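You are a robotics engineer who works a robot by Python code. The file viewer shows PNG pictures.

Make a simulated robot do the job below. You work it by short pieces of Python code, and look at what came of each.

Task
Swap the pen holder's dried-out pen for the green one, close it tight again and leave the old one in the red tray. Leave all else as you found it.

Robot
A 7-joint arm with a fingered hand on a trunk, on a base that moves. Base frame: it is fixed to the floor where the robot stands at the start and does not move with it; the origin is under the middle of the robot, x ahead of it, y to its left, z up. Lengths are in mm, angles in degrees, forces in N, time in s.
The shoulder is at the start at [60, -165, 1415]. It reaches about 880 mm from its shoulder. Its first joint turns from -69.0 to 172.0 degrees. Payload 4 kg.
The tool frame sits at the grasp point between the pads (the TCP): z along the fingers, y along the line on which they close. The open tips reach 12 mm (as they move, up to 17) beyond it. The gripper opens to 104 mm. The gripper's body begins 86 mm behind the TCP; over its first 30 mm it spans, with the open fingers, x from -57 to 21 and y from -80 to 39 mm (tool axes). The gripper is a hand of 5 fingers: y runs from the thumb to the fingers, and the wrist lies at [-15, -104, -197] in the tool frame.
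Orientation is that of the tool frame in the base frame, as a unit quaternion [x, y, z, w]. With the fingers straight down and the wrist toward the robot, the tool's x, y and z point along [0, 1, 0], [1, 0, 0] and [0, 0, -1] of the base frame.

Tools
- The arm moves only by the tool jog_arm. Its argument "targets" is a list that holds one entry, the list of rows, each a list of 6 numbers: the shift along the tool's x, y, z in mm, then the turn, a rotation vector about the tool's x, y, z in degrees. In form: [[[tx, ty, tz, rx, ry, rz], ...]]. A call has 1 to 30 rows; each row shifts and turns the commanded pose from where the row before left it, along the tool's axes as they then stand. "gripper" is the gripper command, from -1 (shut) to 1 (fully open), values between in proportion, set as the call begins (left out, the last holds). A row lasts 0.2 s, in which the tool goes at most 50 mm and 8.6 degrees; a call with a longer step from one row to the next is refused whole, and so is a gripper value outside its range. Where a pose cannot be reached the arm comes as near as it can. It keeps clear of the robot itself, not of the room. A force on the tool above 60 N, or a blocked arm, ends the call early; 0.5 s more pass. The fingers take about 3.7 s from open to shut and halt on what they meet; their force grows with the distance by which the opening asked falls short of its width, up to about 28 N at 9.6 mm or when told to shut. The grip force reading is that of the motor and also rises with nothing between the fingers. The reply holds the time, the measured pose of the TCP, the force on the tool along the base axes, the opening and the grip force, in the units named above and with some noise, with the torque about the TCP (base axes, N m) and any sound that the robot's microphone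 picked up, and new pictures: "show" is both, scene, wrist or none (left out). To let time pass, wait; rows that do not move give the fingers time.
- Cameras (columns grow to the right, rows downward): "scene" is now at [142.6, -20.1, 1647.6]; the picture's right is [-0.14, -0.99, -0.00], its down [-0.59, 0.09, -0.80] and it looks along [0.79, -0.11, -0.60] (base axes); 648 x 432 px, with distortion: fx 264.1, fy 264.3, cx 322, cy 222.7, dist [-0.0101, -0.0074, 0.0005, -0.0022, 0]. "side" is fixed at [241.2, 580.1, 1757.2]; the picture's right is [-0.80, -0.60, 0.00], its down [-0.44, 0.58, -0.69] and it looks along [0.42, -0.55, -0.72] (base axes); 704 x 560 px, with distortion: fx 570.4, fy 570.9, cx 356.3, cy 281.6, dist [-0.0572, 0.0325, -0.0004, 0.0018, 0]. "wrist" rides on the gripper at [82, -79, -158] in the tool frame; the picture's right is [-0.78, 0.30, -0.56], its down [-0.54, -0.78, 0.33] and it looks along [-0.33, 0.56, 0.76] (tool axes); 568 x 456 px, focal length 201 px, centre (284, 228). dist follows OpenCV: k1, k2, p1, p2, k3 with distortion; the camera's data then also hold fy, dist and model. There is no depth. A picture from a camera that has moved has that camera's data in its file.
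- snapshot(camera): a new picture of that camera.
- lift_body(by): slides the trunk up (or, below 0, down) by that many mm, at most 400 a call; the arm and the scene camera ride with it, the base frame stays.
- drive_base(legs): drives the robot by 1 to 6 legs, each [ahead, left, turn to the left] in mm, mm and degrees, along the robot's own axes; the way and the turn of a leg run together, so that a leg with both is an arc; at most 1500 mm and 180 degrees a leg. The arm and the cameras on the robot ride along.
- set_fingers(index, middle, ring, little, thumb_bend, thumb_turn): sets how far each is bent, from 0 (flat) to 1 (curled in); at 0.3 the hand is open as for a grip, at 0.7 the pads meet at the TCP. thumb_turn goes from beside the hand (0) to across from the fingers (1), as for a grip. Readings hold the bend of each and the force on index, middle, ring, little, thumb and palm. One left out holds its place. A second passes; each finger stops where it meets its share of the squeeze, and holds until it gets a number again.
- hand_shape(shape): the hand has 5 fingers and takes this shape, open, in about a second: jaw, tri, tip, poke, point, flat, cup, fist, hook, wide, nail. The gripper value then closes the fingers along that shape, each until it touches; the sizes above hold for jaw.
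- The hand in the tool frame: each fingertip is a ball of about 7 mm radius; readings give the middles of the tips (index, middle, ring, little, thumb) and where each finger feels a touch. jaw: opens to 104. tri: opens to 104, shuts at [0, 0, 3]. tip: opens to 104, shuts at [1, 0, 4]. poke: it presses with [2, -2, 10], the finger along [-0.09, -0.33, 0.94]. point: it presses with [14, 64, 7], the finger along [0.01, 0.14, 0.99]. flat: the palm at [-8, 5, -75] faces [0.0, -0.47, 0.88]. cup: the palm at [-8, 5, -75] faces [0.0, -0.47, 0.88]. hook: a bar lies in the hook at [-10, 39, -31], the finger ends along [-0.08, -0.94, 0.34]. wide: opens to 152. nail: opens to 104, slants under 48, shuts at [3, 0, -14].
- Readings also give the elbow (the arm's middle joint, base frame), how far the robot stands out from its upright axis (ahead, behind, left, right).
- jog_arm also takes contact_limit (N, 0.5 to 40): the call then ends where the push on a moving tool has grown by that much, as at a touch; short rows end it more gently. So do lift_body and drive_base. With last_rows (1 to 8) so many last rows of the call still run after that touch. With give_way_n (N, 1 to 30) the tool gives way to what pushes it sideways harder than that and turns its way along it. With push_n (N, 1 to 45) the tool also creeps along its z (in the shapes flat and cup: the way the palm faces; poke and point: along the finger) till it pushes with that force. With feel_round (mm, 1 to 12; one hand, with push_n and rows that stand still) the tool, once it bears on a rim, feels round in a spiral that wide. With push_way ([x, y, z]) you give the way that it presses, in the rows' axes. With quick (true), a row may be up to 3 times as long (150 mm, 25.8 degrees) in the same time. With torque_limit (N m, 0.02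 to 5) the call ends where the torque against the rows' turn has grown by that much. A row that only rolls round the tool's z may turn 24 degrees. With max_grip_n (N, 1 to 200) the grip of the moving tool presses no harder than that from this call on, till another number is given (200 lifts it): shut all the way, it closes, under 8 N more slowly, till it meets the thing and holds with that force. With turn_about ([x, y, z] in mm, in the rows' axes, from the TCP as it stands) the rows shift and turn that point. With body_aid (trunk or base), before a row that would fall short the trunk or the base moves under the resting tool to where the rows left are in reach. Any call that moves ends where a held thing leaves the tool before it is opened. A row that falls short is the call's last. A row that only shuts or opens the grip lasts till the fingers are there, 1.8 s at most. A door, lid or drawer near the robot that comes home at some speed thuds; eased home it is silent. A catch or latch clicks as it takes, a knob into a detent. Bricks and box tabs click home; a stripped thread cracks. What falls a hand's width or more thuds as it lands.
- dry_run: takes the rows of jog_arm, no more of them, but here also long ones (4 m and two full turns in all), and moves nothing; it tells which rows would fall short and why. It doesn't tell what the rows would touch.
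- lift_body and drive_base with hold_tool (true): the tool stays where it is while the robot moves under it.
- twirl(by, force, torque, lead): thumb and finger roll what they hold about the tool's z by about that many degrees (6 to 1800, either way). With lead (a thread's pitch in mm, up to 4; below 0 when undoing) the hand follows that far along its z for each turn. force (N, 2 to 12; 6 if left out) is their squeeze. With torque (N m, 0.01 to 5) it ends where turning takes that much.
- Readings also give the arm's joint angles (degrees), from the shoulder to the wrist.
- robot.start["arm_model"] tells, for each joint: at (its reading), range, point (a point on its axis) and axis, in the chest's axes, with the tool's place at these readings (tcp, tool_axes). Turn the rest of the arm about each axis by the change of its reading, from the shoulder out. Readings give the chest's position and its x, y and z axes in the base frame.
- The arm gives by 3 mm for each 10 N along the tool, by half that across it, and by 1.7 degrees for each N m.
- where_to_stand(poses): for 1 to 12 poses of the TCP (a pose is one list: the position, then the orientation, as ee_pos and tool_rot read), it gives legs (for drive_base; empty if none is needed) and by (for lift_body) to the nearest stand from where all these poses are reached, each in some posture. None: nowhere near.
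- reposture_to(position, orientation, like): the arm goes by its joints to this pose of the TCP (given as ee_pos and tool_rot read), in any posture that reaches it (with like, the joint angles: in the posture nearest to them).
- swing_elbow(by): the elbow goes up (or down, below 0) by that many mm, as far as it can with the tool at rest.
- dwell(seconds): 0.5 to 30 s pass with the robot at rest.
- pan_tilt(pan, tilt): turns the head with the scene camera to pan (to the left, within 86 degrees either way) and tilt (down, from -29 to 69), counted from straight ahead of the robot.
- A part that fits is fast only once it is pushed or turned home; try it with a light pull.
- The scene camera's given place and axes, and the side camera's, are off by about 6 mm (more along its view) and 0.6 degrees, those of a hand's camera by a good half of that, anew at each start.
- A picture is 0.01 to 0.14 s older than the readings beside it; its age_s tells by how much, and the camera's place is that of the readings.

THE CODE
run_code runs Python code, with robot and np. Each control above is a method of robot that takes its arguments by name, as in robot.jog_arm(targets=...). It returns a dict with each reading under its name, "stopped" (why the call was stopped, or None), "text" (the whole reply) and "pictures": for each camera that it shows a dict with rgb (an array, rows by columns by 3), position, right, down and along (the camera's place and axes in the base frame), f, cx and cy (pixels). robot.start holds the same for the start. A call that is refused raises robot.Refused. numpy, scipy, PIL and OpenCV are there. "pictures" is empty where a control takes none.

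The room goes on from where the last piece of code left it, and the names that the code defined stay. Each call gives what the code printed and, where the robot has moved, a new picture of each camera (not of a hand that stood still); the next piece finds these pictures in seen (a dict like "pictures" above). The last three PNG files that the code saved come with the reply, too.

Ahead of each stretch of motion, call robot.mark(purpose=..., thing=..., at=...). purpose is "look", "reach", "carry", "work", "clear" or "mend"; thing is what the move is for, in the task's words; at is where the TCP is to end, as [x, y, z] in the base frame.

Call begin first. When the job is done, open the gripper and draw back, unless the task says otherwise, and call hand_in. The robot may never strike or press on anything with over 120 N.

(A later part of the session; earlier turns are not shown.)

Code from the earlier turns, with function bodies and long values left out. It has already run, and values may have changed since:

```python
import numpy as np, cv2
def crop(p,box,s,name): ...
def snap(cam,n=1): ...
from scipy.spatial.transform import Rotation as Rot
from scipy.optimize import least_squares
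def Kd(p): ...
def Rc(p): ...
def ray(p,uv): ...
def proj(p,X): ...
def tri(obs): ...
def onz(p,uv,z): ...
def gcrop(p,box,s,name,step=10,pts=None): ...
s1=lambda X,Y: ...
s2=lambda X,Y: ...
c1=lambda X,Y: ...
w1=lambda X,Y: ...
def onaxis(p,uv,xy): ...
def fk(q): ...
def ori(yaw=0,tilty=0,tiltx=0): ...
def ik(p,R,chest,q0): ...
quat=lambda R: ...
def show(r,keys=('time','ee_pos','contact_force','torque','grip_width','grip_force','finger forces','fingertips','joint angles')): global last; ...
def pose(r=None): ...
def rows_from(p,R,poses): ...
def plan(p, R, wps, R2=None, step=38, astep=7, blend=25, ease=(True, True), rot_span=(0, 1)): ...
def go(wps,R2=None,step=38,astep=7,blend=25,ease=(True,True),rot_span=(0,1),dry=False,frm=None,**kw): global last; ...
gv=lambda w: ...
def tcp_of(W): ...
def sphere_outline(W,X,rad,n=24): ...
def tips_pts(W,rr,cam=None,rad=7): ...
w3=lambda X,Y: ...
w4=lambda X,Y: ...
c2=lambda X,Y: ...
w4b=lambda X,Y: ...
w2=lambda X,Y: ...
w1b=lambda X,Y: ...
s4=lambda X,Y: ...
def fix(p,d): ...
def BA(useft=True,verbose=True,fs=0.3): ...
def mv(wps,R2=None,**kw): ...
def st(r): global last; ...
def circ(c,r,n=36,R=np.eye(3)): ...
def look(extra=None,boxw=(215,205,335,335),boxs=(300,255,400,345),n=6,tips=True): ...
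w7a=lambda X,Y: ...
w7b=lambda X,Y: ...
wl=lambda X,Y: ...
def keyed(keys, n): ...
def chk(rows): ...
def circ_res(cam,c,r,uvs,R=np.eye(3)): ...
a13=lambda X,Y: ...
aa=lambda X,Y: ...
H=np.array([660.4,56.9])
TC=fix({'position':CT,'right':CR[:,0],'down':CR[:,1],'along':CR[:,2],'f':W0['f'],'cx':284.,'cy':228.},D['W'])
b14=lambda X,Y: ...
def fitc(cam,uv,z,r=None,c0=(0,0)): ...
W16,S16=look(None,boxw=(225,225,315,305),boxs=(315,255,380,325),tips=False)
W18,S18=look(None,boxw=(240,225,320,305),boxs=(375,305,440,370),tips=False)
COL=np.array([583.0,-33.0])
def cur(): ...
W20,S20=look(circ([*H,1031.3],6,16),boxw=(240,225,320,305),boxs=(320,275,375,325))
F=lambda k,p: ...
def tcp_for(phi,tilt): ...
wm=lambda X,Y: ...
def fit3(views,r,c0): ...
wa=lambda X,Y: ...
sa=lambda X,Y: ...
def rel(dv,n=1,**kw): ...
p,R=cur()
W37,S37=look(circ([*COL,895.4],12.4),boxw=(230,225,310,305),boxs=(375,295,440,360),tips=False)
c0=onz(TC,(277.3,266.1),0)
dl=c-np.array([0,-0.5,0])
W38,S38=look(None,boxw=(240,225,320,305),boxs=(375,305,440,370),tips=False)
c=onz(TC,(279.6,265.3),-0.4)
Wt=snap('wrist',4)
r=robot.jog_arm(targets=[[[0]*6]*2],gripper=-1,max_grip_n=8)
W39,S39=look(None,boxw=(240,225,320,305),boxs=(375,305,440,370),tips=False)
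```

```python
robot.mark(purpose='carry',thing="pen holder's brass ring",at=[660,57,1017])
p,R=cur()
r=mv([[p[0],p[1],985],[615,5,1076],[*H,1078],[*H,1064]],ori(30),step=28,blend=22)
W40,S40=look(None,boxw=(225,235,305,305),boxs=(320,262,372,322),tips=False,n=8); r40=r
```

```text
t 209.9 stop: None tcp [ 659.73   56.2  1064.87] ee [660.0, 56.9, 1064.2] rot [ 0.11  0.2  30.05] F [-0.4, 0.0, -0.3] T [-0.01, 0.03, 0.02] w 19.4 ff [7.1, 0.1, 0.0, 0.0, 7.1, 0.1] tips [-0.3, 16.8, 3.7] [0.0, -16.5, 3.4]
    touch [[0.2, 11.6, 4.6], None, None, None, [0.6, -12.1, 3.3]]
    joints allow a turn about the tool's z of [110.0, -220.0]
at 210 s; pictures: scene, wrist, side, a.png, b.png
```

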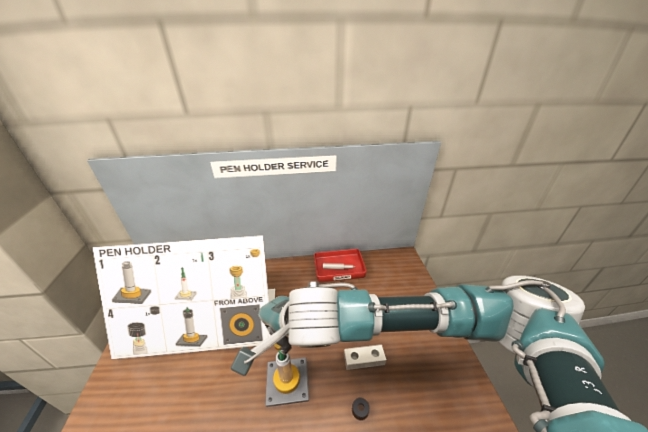

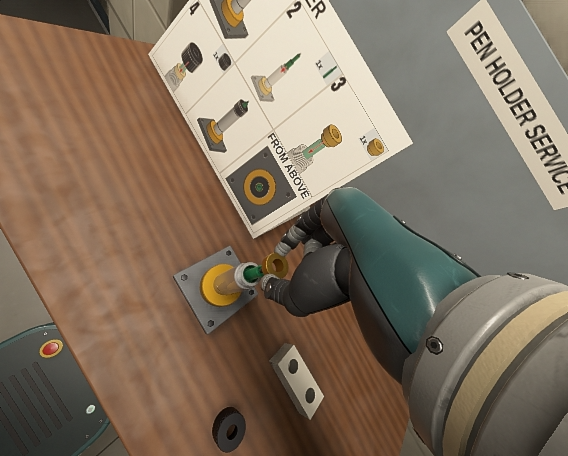

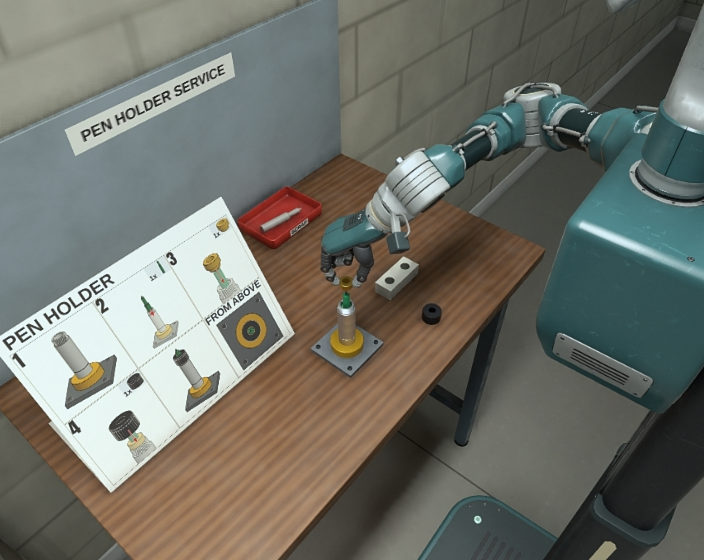

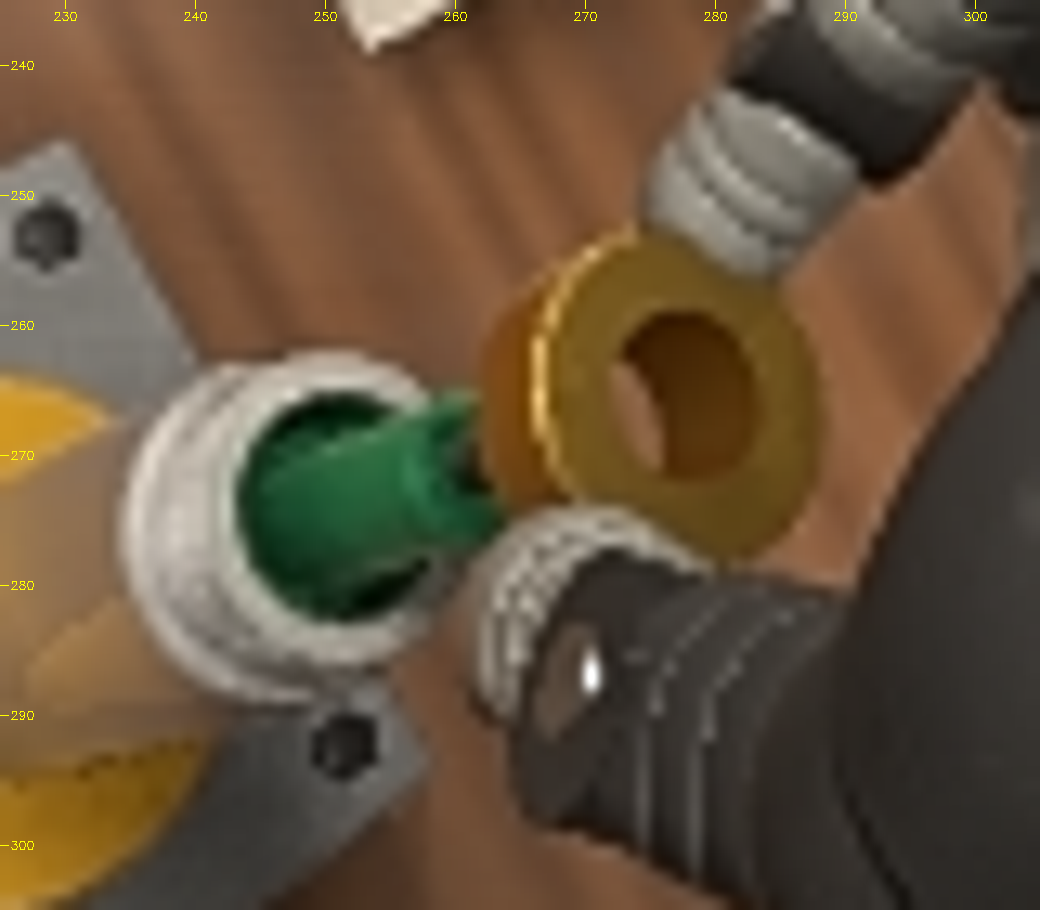

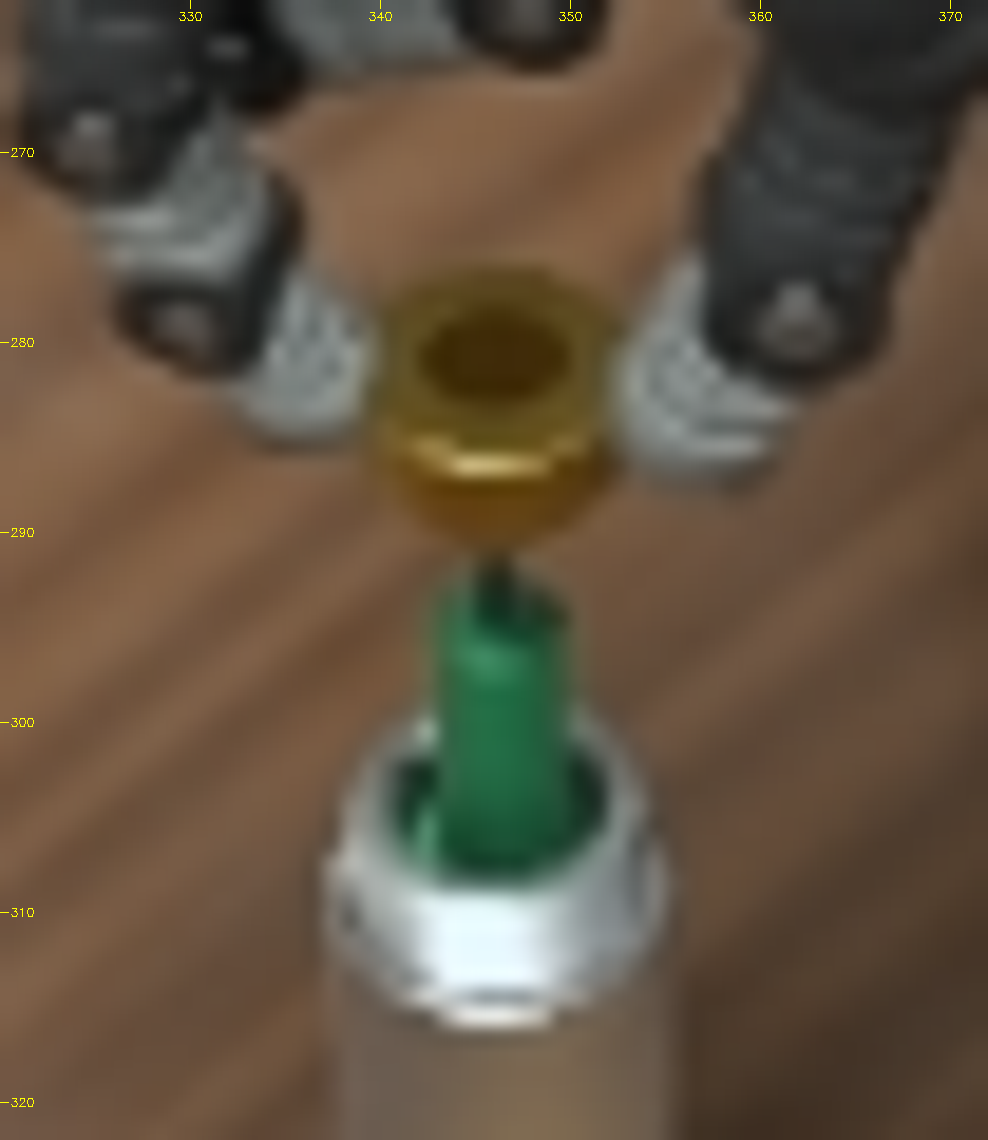

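```python
from scipy.ndimage import map_coordinates, gaussian_filter
def samp(im,uv): return np.stack([map_coordinates(im[...,k],[uv[:,1]-.5,uv[:,0]-.5],order=3) for k in range(3)],1)
def edges(im,cam,c,r,angs,R=np.eye(3),w=1.5,chan=None):
    t=np.radians(angs); P_=lambda t:proj(cam,np.array(c)+r*np.c_[np.cos(t),np.sin(t),0*t]@R.T)
    Q=P_(t); T=P_(t+.01)-P_(t-.01); N=np.c_[T[:,1],-T[:,0]]; N/=np.linalg.norm(N,axis=1)[:,None]
    s=np.arange(-w,w+.01,.05); out=[]
    x0,y0=(Q.min(0)-10).astype(int); x1,y1=(Q.max(0)+10).astype(int); sub=im[y0:y1,x0:x1]
    for q,n in zip(Q,N):
        v=samp(sub,q+np.outer(s,n)-[x0,y0])
        if chan is not None: v=(v@np.array(chan))[:,None]
        g=np.linalg.norm(np.gradient(v,axis=0),axis=1); i=np.argmax(g)
        if 0<i<len(s)-1: out.append(q+s[i]*n)
    return np.array(out)
def fit_tilt(im,c,r,angs,free_r=True):
    x=np.array([c[0],c[1],0,0,r],float)
    for it in range(2):
        Rr=Rot.from_rotvec([x[2],x[3],0],degrees=True).as_matrix()
        uv=edges(im,TC,[x[0],x[1],c[2]],x[4],angs,Rr)
        s=least_squares(lambda y:circ_res(TC,[y[0]-20,y[1]-20,c[2]],y[4]-20,uv,Rot.from_rotvec([y[2]-20,y[3]-20,0],degrees=True).as_matrix()),x+20,diff_step=1e-3,loss='soft_l1',f_scale=.2); x=s.x-20
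    return x,np.std(s.fun)
A=np.arange(0,360,8)
for n,W,c in (('18',W18,[0,-1.2,0]),('38',W38,[-1.7,.5,0]),('t',Wt,[-.3,0,0]),('39',W39,[0,-.3,0]),('40',W40,[0,-.3,0])): print(n,fit_tilt(W['f32'],c,6.3,A))
print('neck',onz(TC,(260.4,271.1),33.5))
uv=edges(W40['f32'],TC,[0,0,56],10.15,np.arange(-150,70,8),w=2); print('bore',fitc(TC,uv,56.2,r=10.15),fitc(TC,uv,56.2))
uv=edges(W20['f32'],TC,[.4,.6,17.8],10.15,np.arange(-150,70,8),w=2); print('bore20',fitc(TC,uv,17.8))
gcrop(W40,(235,245,295,295),18,'a.png',pts=np.vstack([proj(TC,circ([0,-.3,0],6.3)),proj(TC,circ([0,-.3,15],6.3)),proj(TC,circ([0,-.3,8],12.4)),proj(TC,circ([0,-.3,0],12.4)),proj(TC,circ([0,-.3,33.5],6.05)),proj(TC,circ([0,-.3,56.2],10.15))]))
gcrop(W16,(235,245,295,295),18,'b.png',pts=np.vstack([proj(TC,circ([0,-1.4,0],6.3)),proj(TC,circ([0,-1.4,15],6.3)),proj(TC,circ([0,-1.4,8],12.4)),proj(TC,circ([0,-1.4,0],12.4))]))
```

```text
18 (array([-0.05, -1.22, -0.16, -0.74,  6.13]), np.float64(0.11144414922322605))
38 (array([-2.04,  0.78, -0.3 , -0.83,  6.13]), np.float64(0.10673131120778902))
t (array([-0.5 , -0.1 , -0.92, -0.98,  6.1 ]), np.float64(0.11639131913882152))
39 (array([-0.38, -0.34,  0.39, -0.2 ,  6.14]), np.float64(0.11180546784910304))
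40 (array([-0.34, -0.24,  0.59, -0.6 ,  6.11]), np.float64(0.2581128014573325))
neck [ 0.56 -0.34 33.5 ]
bore (array([ 0.4 ,  0.36, 12.  ]), np.float64(0.31161074945301526)) (array([ 0.48,  0.28, 10.05]), np.float64(0.19891459398458028))
bore20 (array([0.69, 0.31, 9.86]), np.float64(1.2371644179757098))
at 210 s; pictures: a.png, b.png
```

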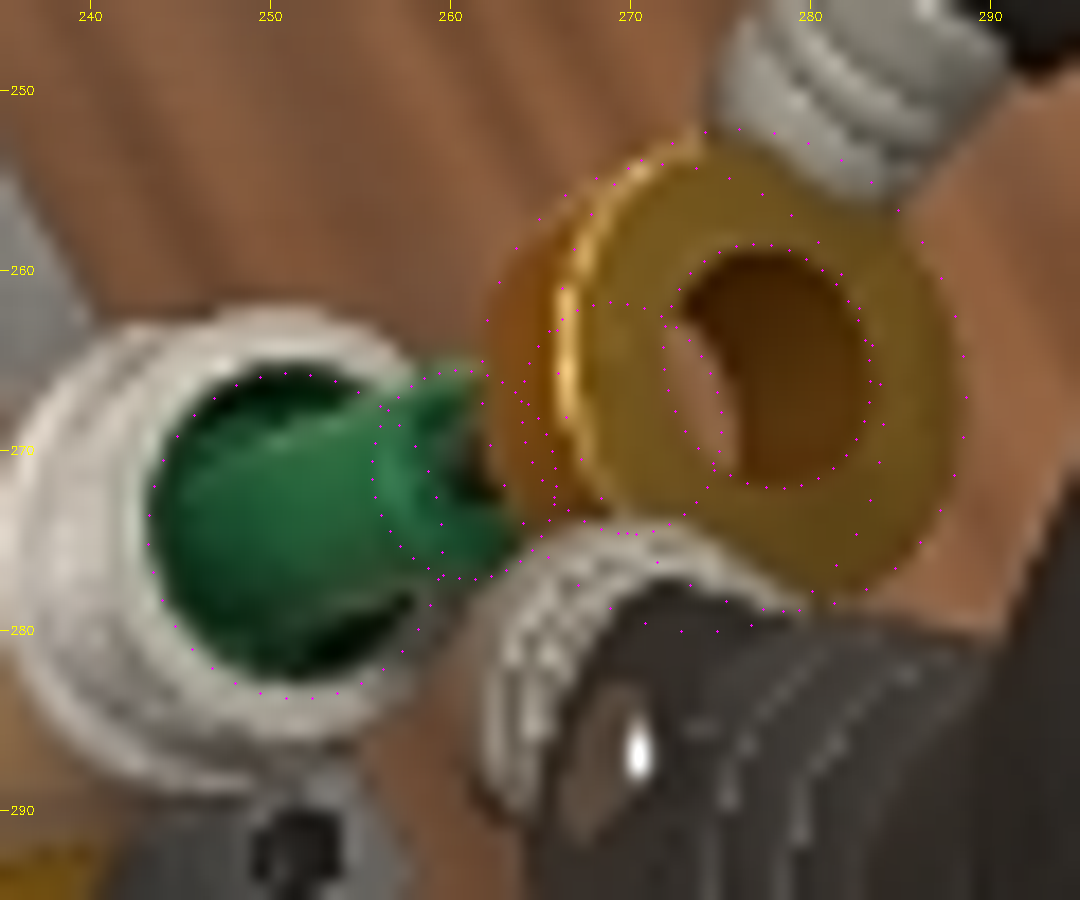

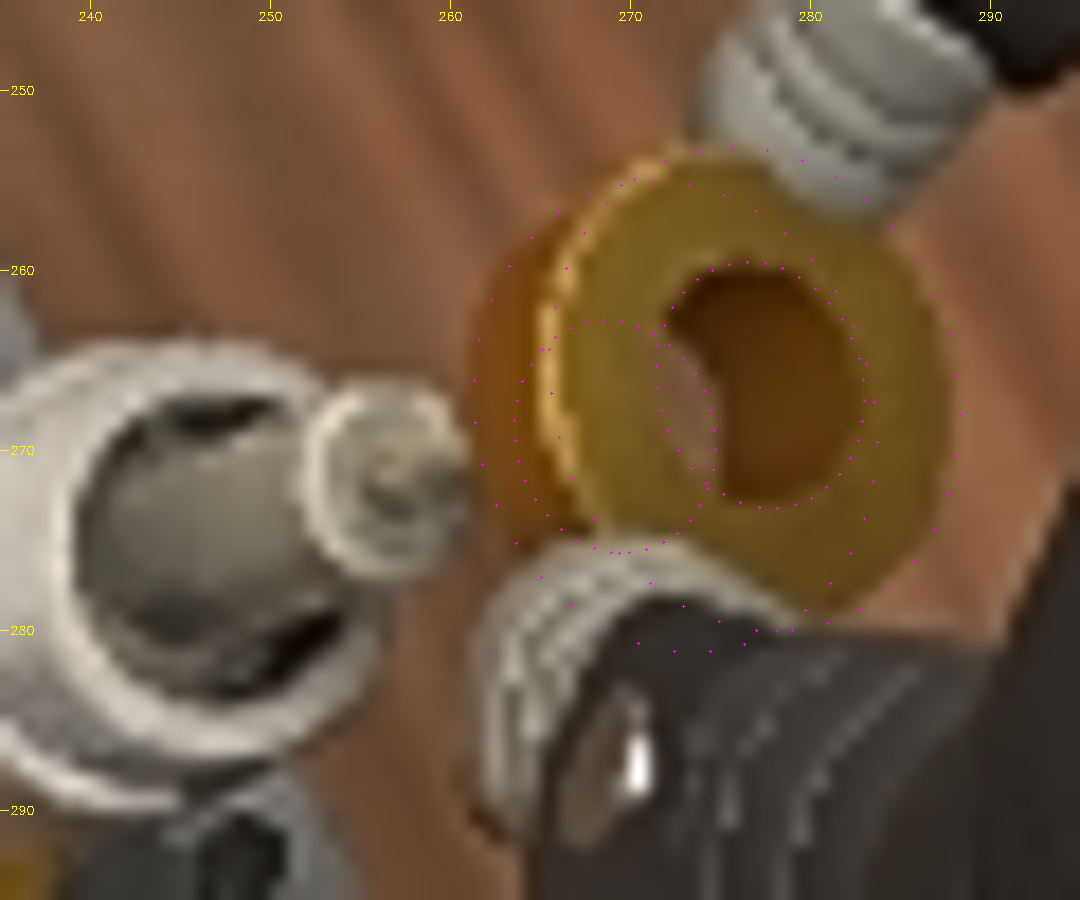

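```python
r=robot.jog_arm(targets=[[[0.4,0,3.5,0,0,0]]*2+[[0,0,3.5,0,0,0]]*2+[[0,0,2.5,0,0,0]]],contact_limit=2.5); st(r)
W41,S41=look(None,boxw=(235,245,295,295),boxs=(325,275,369,320),tips=False,n=8); r41=r
z=cur()[0][2]; print(z)
uv=edges(W41['f32'],TC,[0,0,z-1008.3],10.15,np.arange(-110,60,6),w=2); print('bore',fitc(TC,uv,z-1008.3,r=10.1))
gcrop(W41,(235,245,295,295),18,'c.png',pts=np.vstack([proj(TC,circ([-.35,-.3,z-1008.3],10.1))]+[proj(TC,circ([-.35,-.3,zz],6.0)) for zz in (z-1031,z-1020,z-1008)]+[proj(TC,[-.35,-.3,z-1043.3])]))
```

```text
t 211.6 stop: None tcp [ 659.65   57.47 1048.62] ee [658.9, 58.2, 1048.6] rot [ 0.16  0.12 30.04] F [0.2, 0.4, 0.3] T [0.0, 0.01, 0.02] w 19.4 ff [7.1, 0.0, 0.1, 0.0, 7.1, 0.0] tips [-0.3, 16.8, 3.7] [0.0, -16.5, 3.4]
    touch [[-0.2, 11.6, 4.2], None, None, None, [1.5, -12.1, 3.4]]
    joints allow a turn about the tool's z of [110.0, -220.0]
1048.6228940620513
bore (array([-1.21, -0.28, 12.  ]), np.float64(2.3079223191922162))
at 212 s; pictures: scene, wrist, side, a.png, b.png, c.png
```

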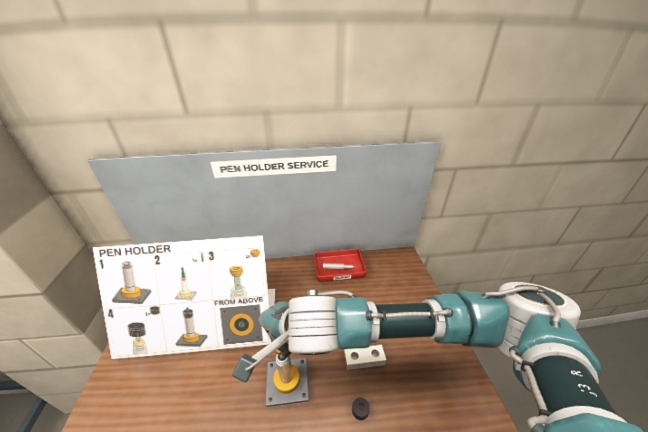

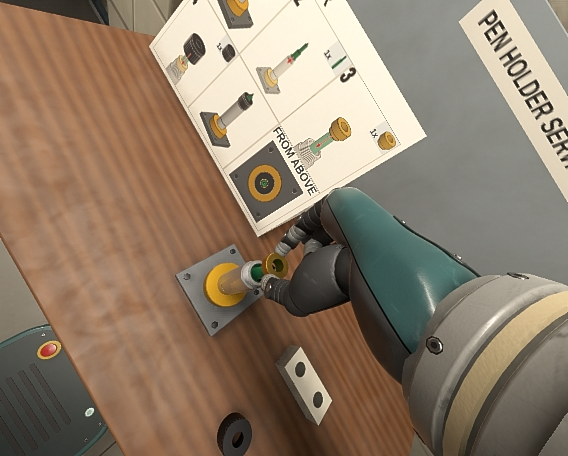

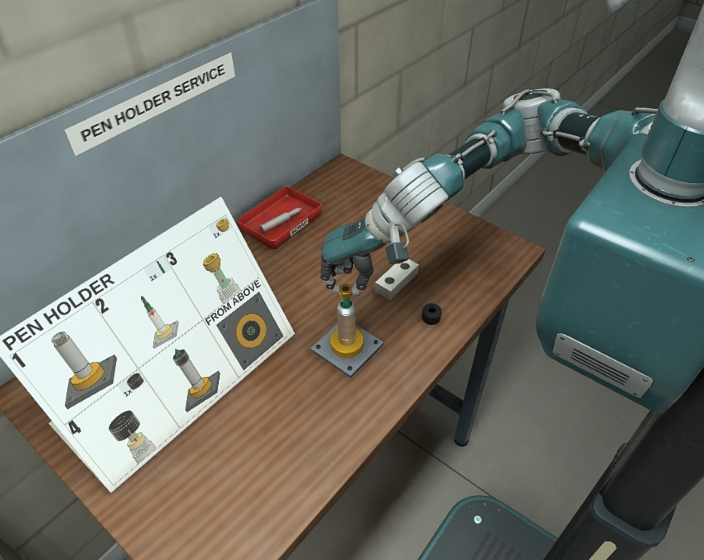

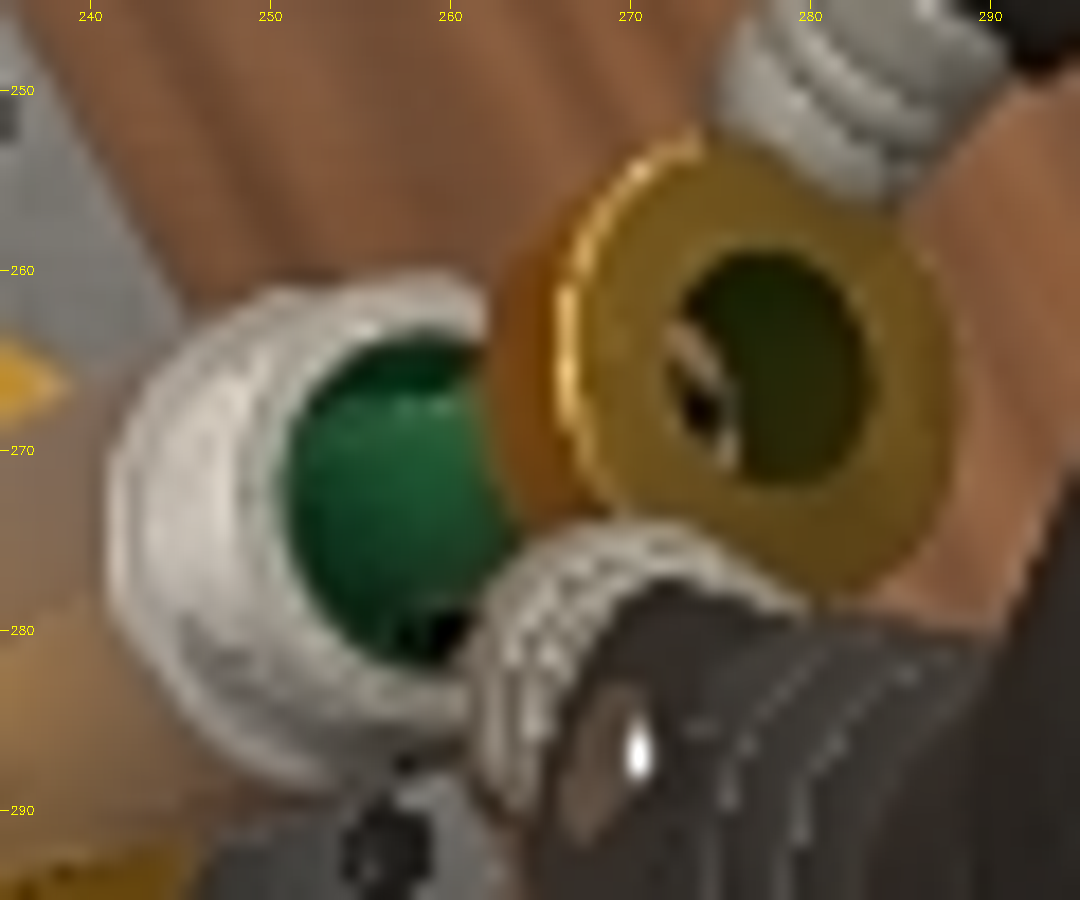

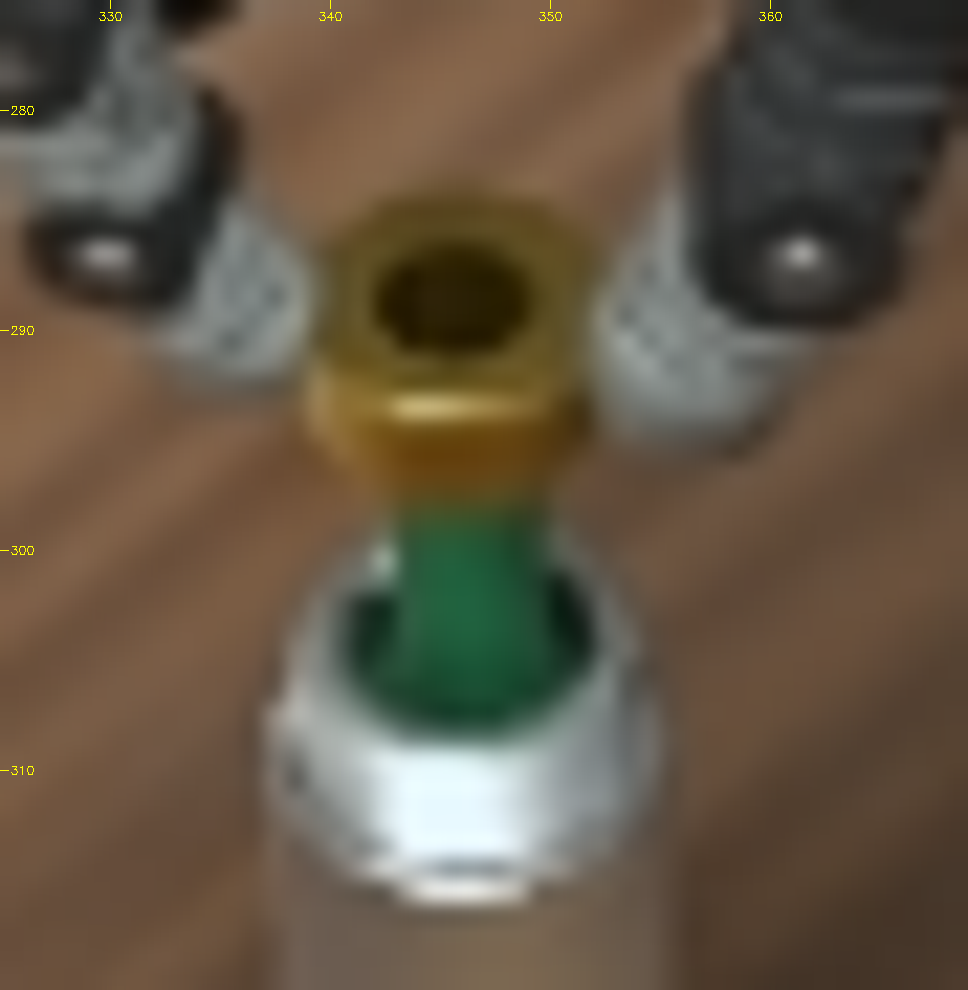

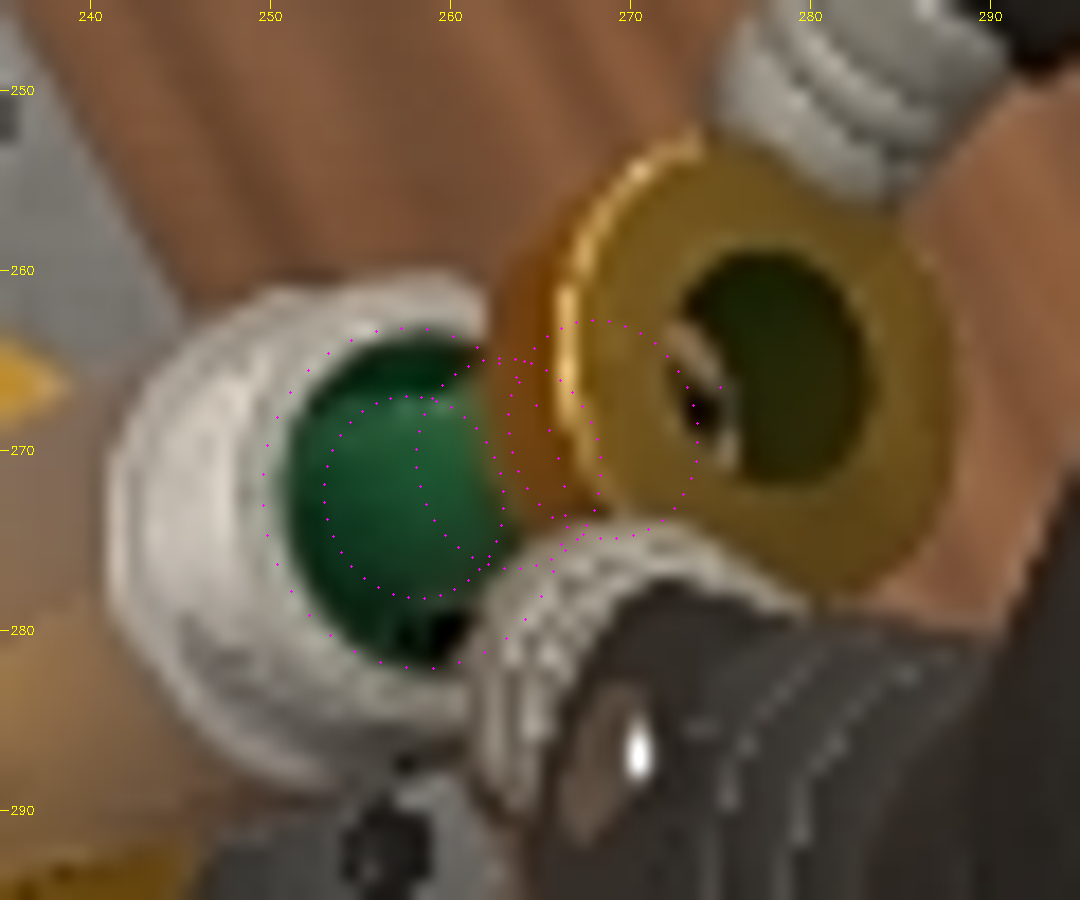

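```python
r=robot.jog_arm(targets=[[[-0.7,-0.8,0.5,0,0,0]]+[[0,0,1.2,0,0,0]]*7],contact_limit=2.5); st(r)
W42,S42=look(None,boxw=(235,245,295,295),boxs=(325,275,369,320),tips=False,n=8); r42=r
```

```text
t 213.3 stop: None tcp [ 660.96   56.14 1040.53] ee [660.9, 57.3, 1041.3] rot [ 0.15  0.2  30.05] F [-0.3, -0.6, -0.3] T [0.0, 0.01, 0.02] w 19.4 ff [7.0, 0.1, 0.0, 0.0, 7.1, 0.0] tips [-0.3, 16.8, 3.7] [0.0, -16.5, 3.4]
    touch [[0.3, 12.0, 4.0], None, None, None, [0.4, -11.7, 3.0]]
    joints allow a turn about the tool's z of [110.0, -220.0]
at 213 s; pictures: scene, wrist, side, a.png, b.png
```

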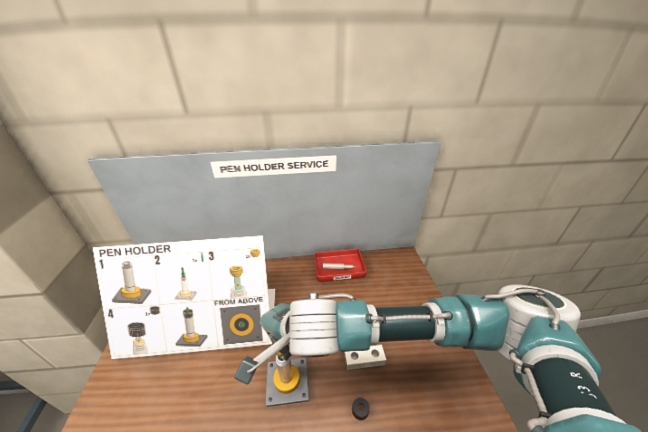

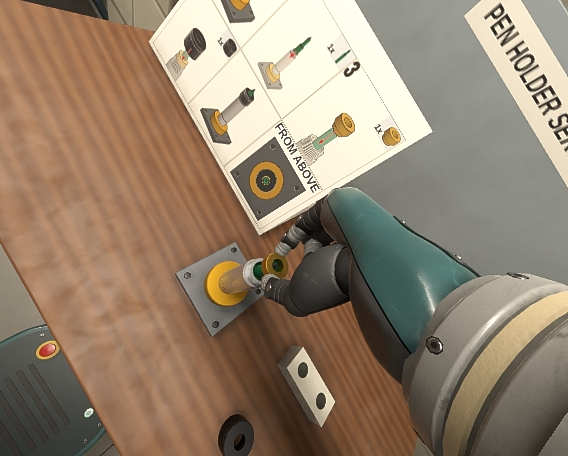

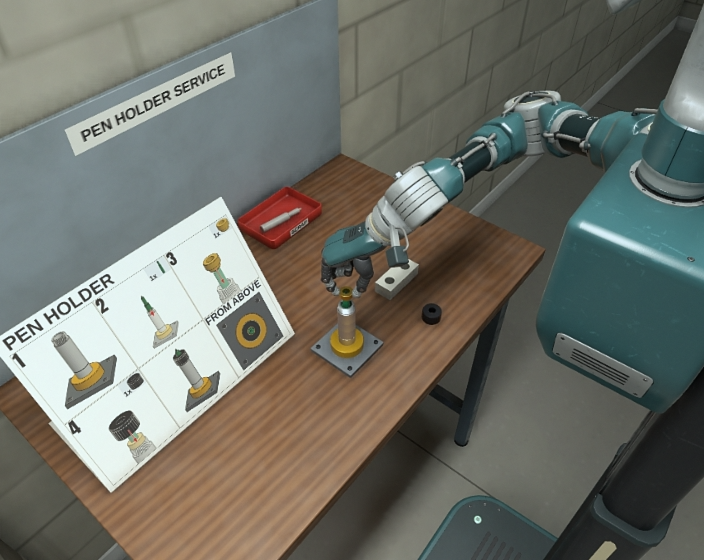

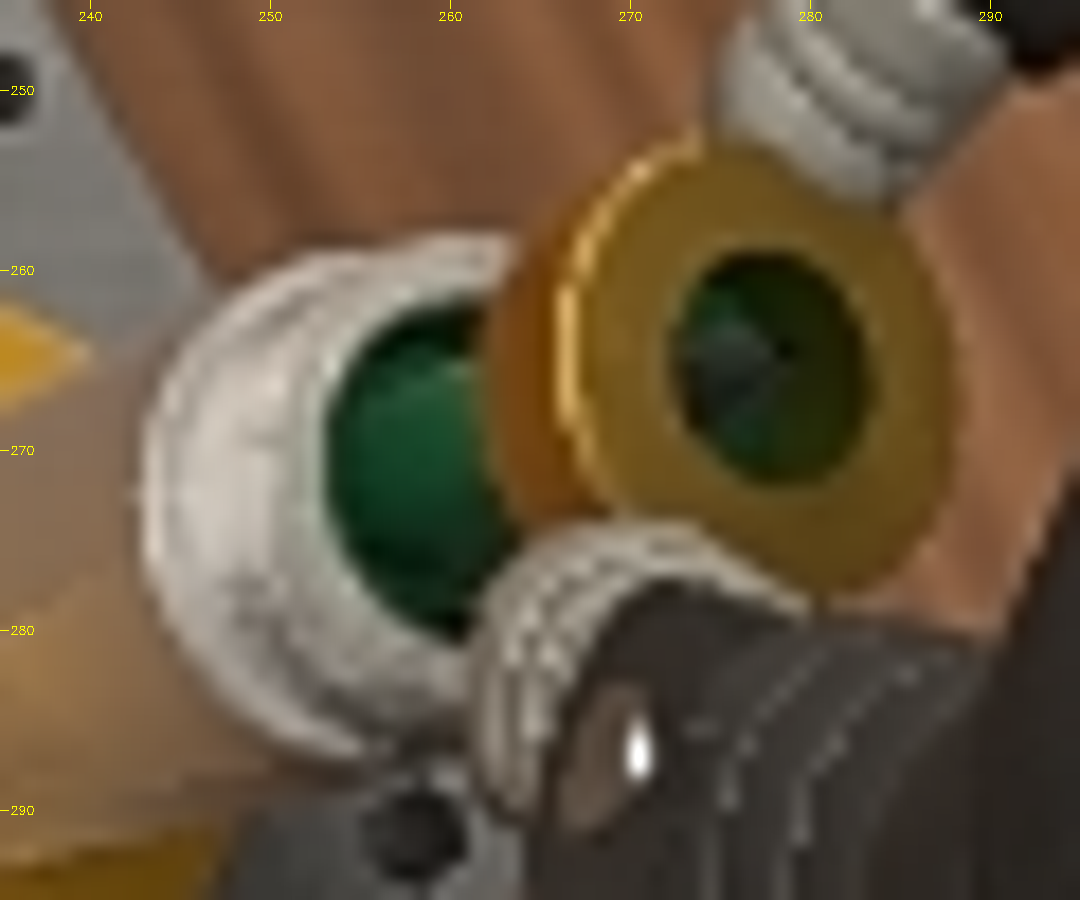

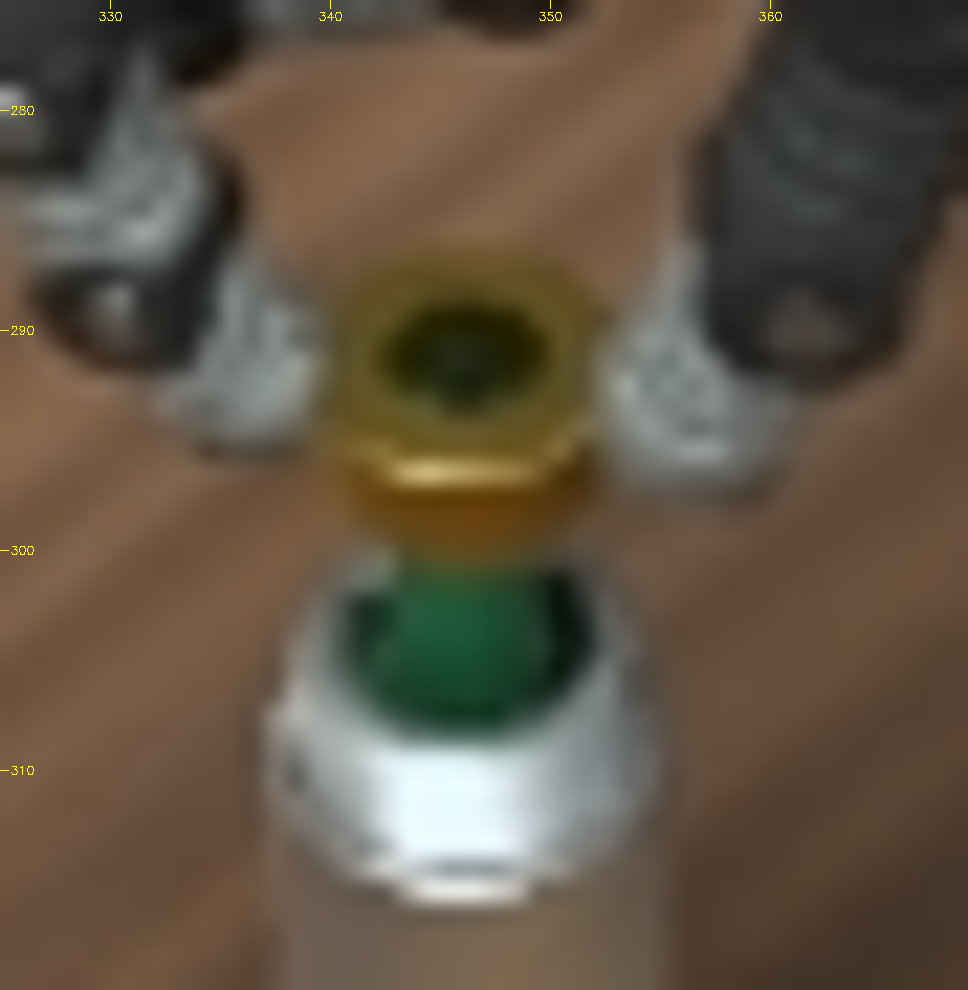

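```python
r=robot.jog_arm(targets=[[[0,0,3,0,0,0]]*6+[[0,0,1.3,0,0,0]]*8],contact_limit=3.5); st(r)
W43,S43=look(None,boxw=(240,225,320,305),boxs=(320,275,375,325),tips=False); r43=r
```

```text
t 216.5 stop: stopped in row 13: the force on the tool changed by as much as was asked; the commanded pose now lies on the row's line, as far along as the tool got tcp [ 660.16   56.25 1016.34] ee [660.8, 56.7, 1017.0] rot [ 0.16  0.08 30.06] F [0.8, -0.1, 1.3] T [0.04, 0.02, -0.01] w 18.5 ff [7.8, 0.0, 0.0, 0.0, 7.3, 0.1] tips [-0.3, 16.8, 3.7] [0.0, -16.5, 3.4]
    touch [[-0.3, 12.4, 4.0], None, None, None, [0.8, -11.3, 2.3]]
    joints allow a turn about the tool's z of [110.0, -220.0]
    stopped in row 13 the force on the tool changed by as much as was asked; the commanded pose now lies on the row's line, as far along as the tool got
at 216 s; pictures: scene, wrist, side, a.png, b.png
```

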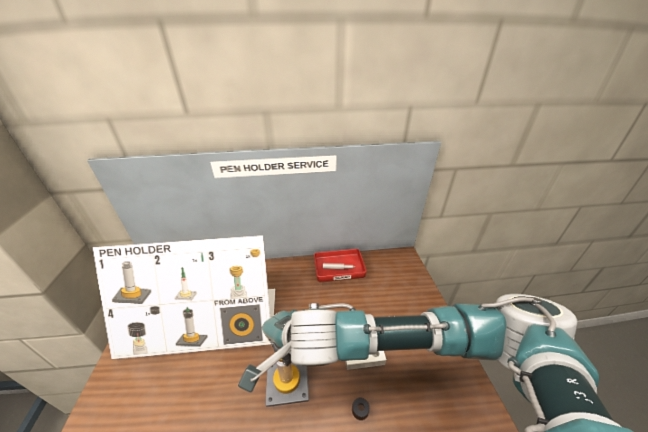

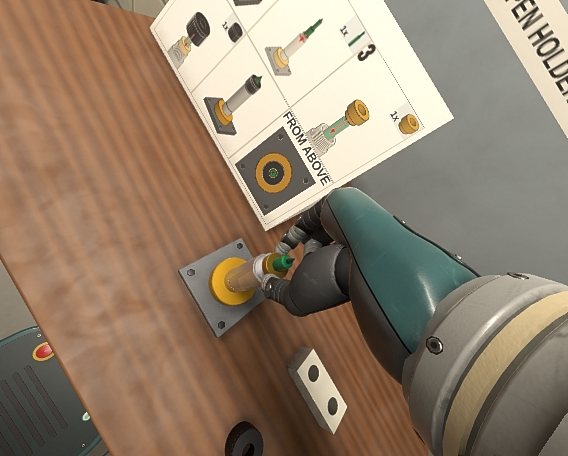

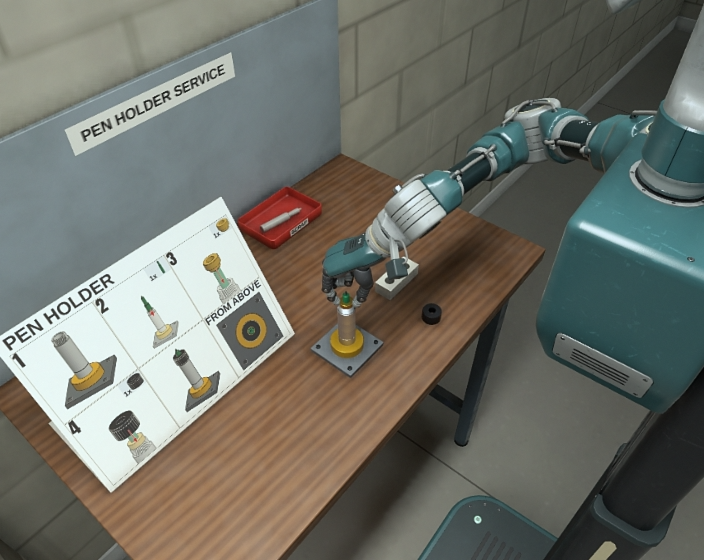

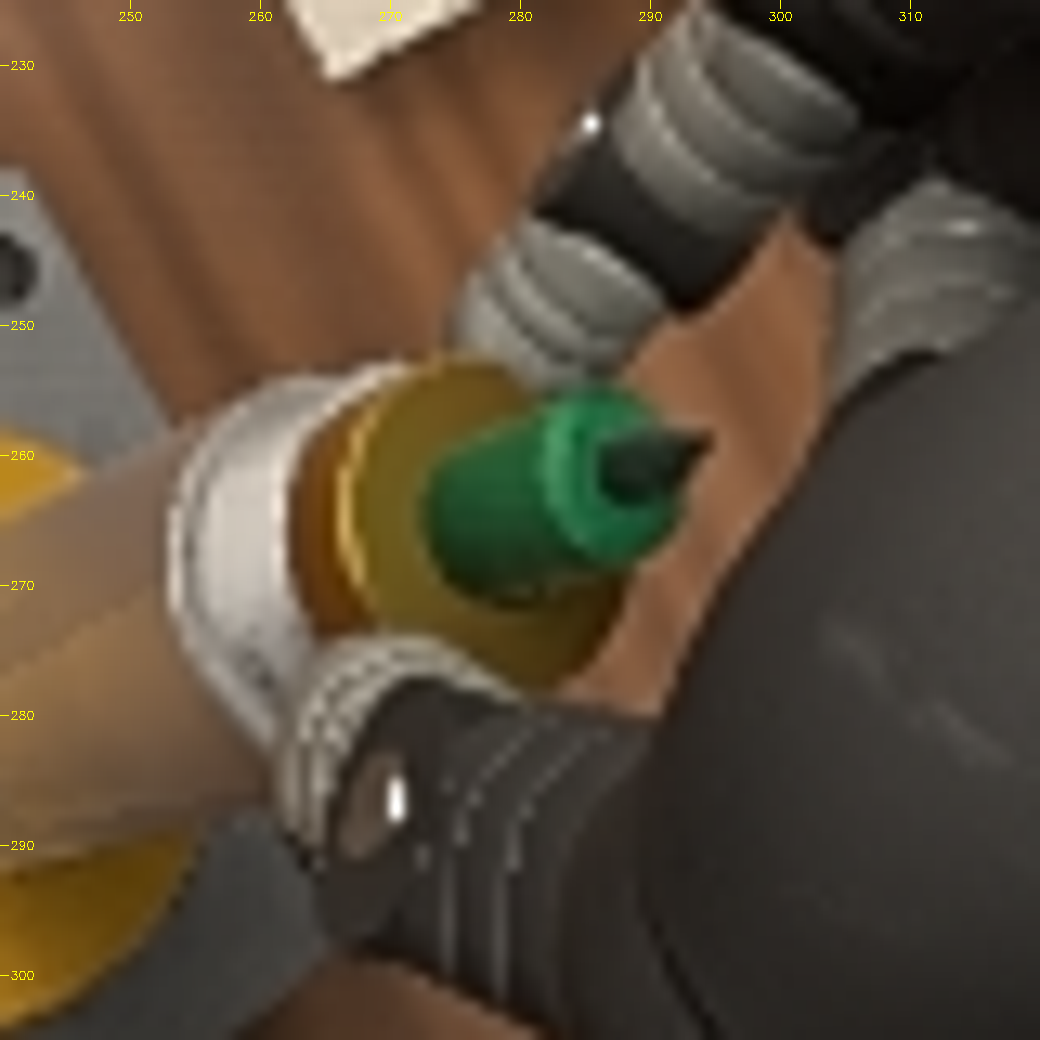

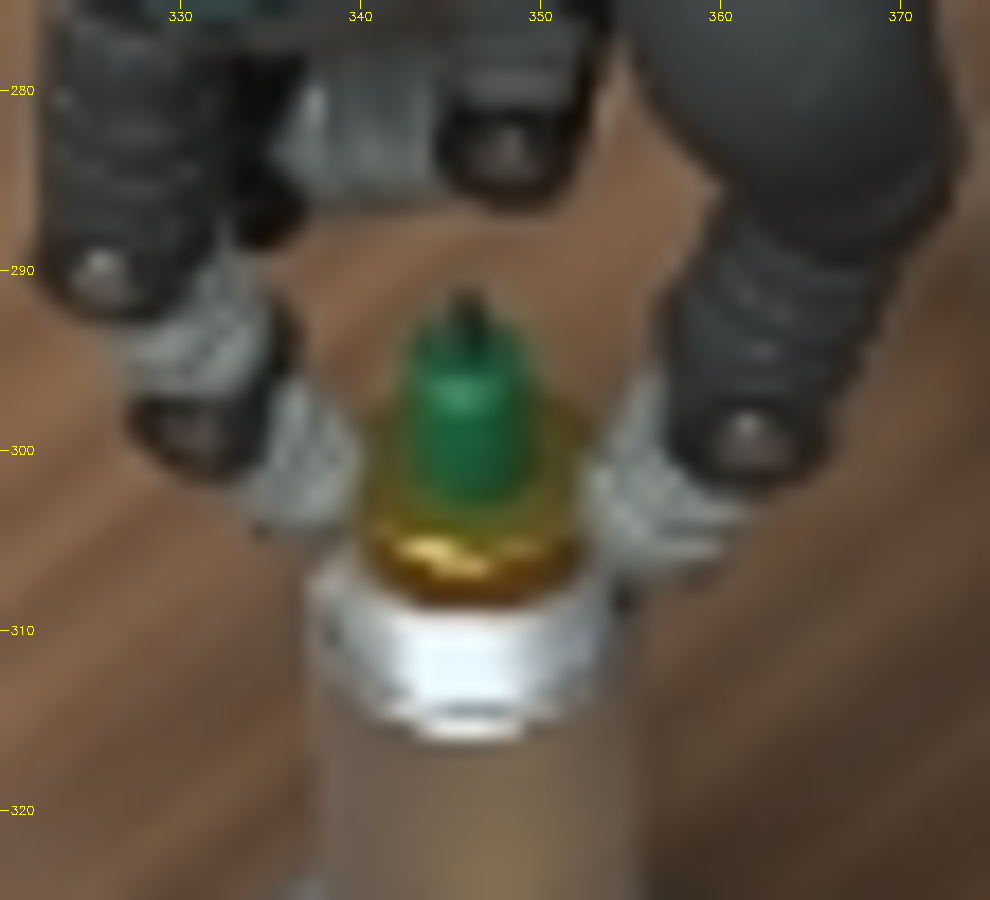

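```python
robot.mark(purpose='clear',thing="pen holder's brass ring",at=[660,57,1070])
r=robot.jog_arm(targets=[[[0]*6]],gripper=gv(34)); st(r)
robot.mark(purpose='reach',thing="pen holder's cap",at=[574,-106,898])
p,R=cur(); CAP=np.array([573.5,-106.0])
r=mv([[p[0],p[1],1072],[600,-40,1060],[*CAP,985],[*CAP,922]],ori(30),step=32,blend=24,gripper=gv(50))
W44,S44=look(None,boxw=(225,220,315,310),boxs=(400,275,465,340),tips=False); r44=r
gcrop(S44,(325,283,369,323),24,'c.png',step=5)
```

```text
t 218.2 stop: None tcp [ 660.07   56.06 1016.07] ee [660.7, 56.5, 1016.7] rot [ 0.15  0.18 30.05] F [0.9, -0.8, -0.3] T [0.01, 0.0, 0.02] w 32.6 ff [0.0, 0.1, 0.0, 0.1, 0.0, 0.1] tips [-0.1, 23.7, 3.8] [-0.2, -24.6, 3.0]
    mean force [0.1, -0.1, 0.47]
    joints allow a turn about the tool's z of [110.0, -220.0]
t 221.4 stop: None tcp [ 572.52 -107.29  922.84] ee [572.7, -107.5, 922.6] rot [-0.31  0.04 29.99] F [0.2, 0.4, 0.0] T [0.01, 0.01, 0.01] w 47.6 ff [0.1, 0.0, 0.0, 0.0, 0.0, 0.0] tips [-0.1, 32.2, 3.7] [0.1, -33.5, 3.4]
    joints allow a turn about the tool's z of [80.0, -30.0]
at 221 s; pictures: scene, wrist, side, a.png, b.png, c.png
```

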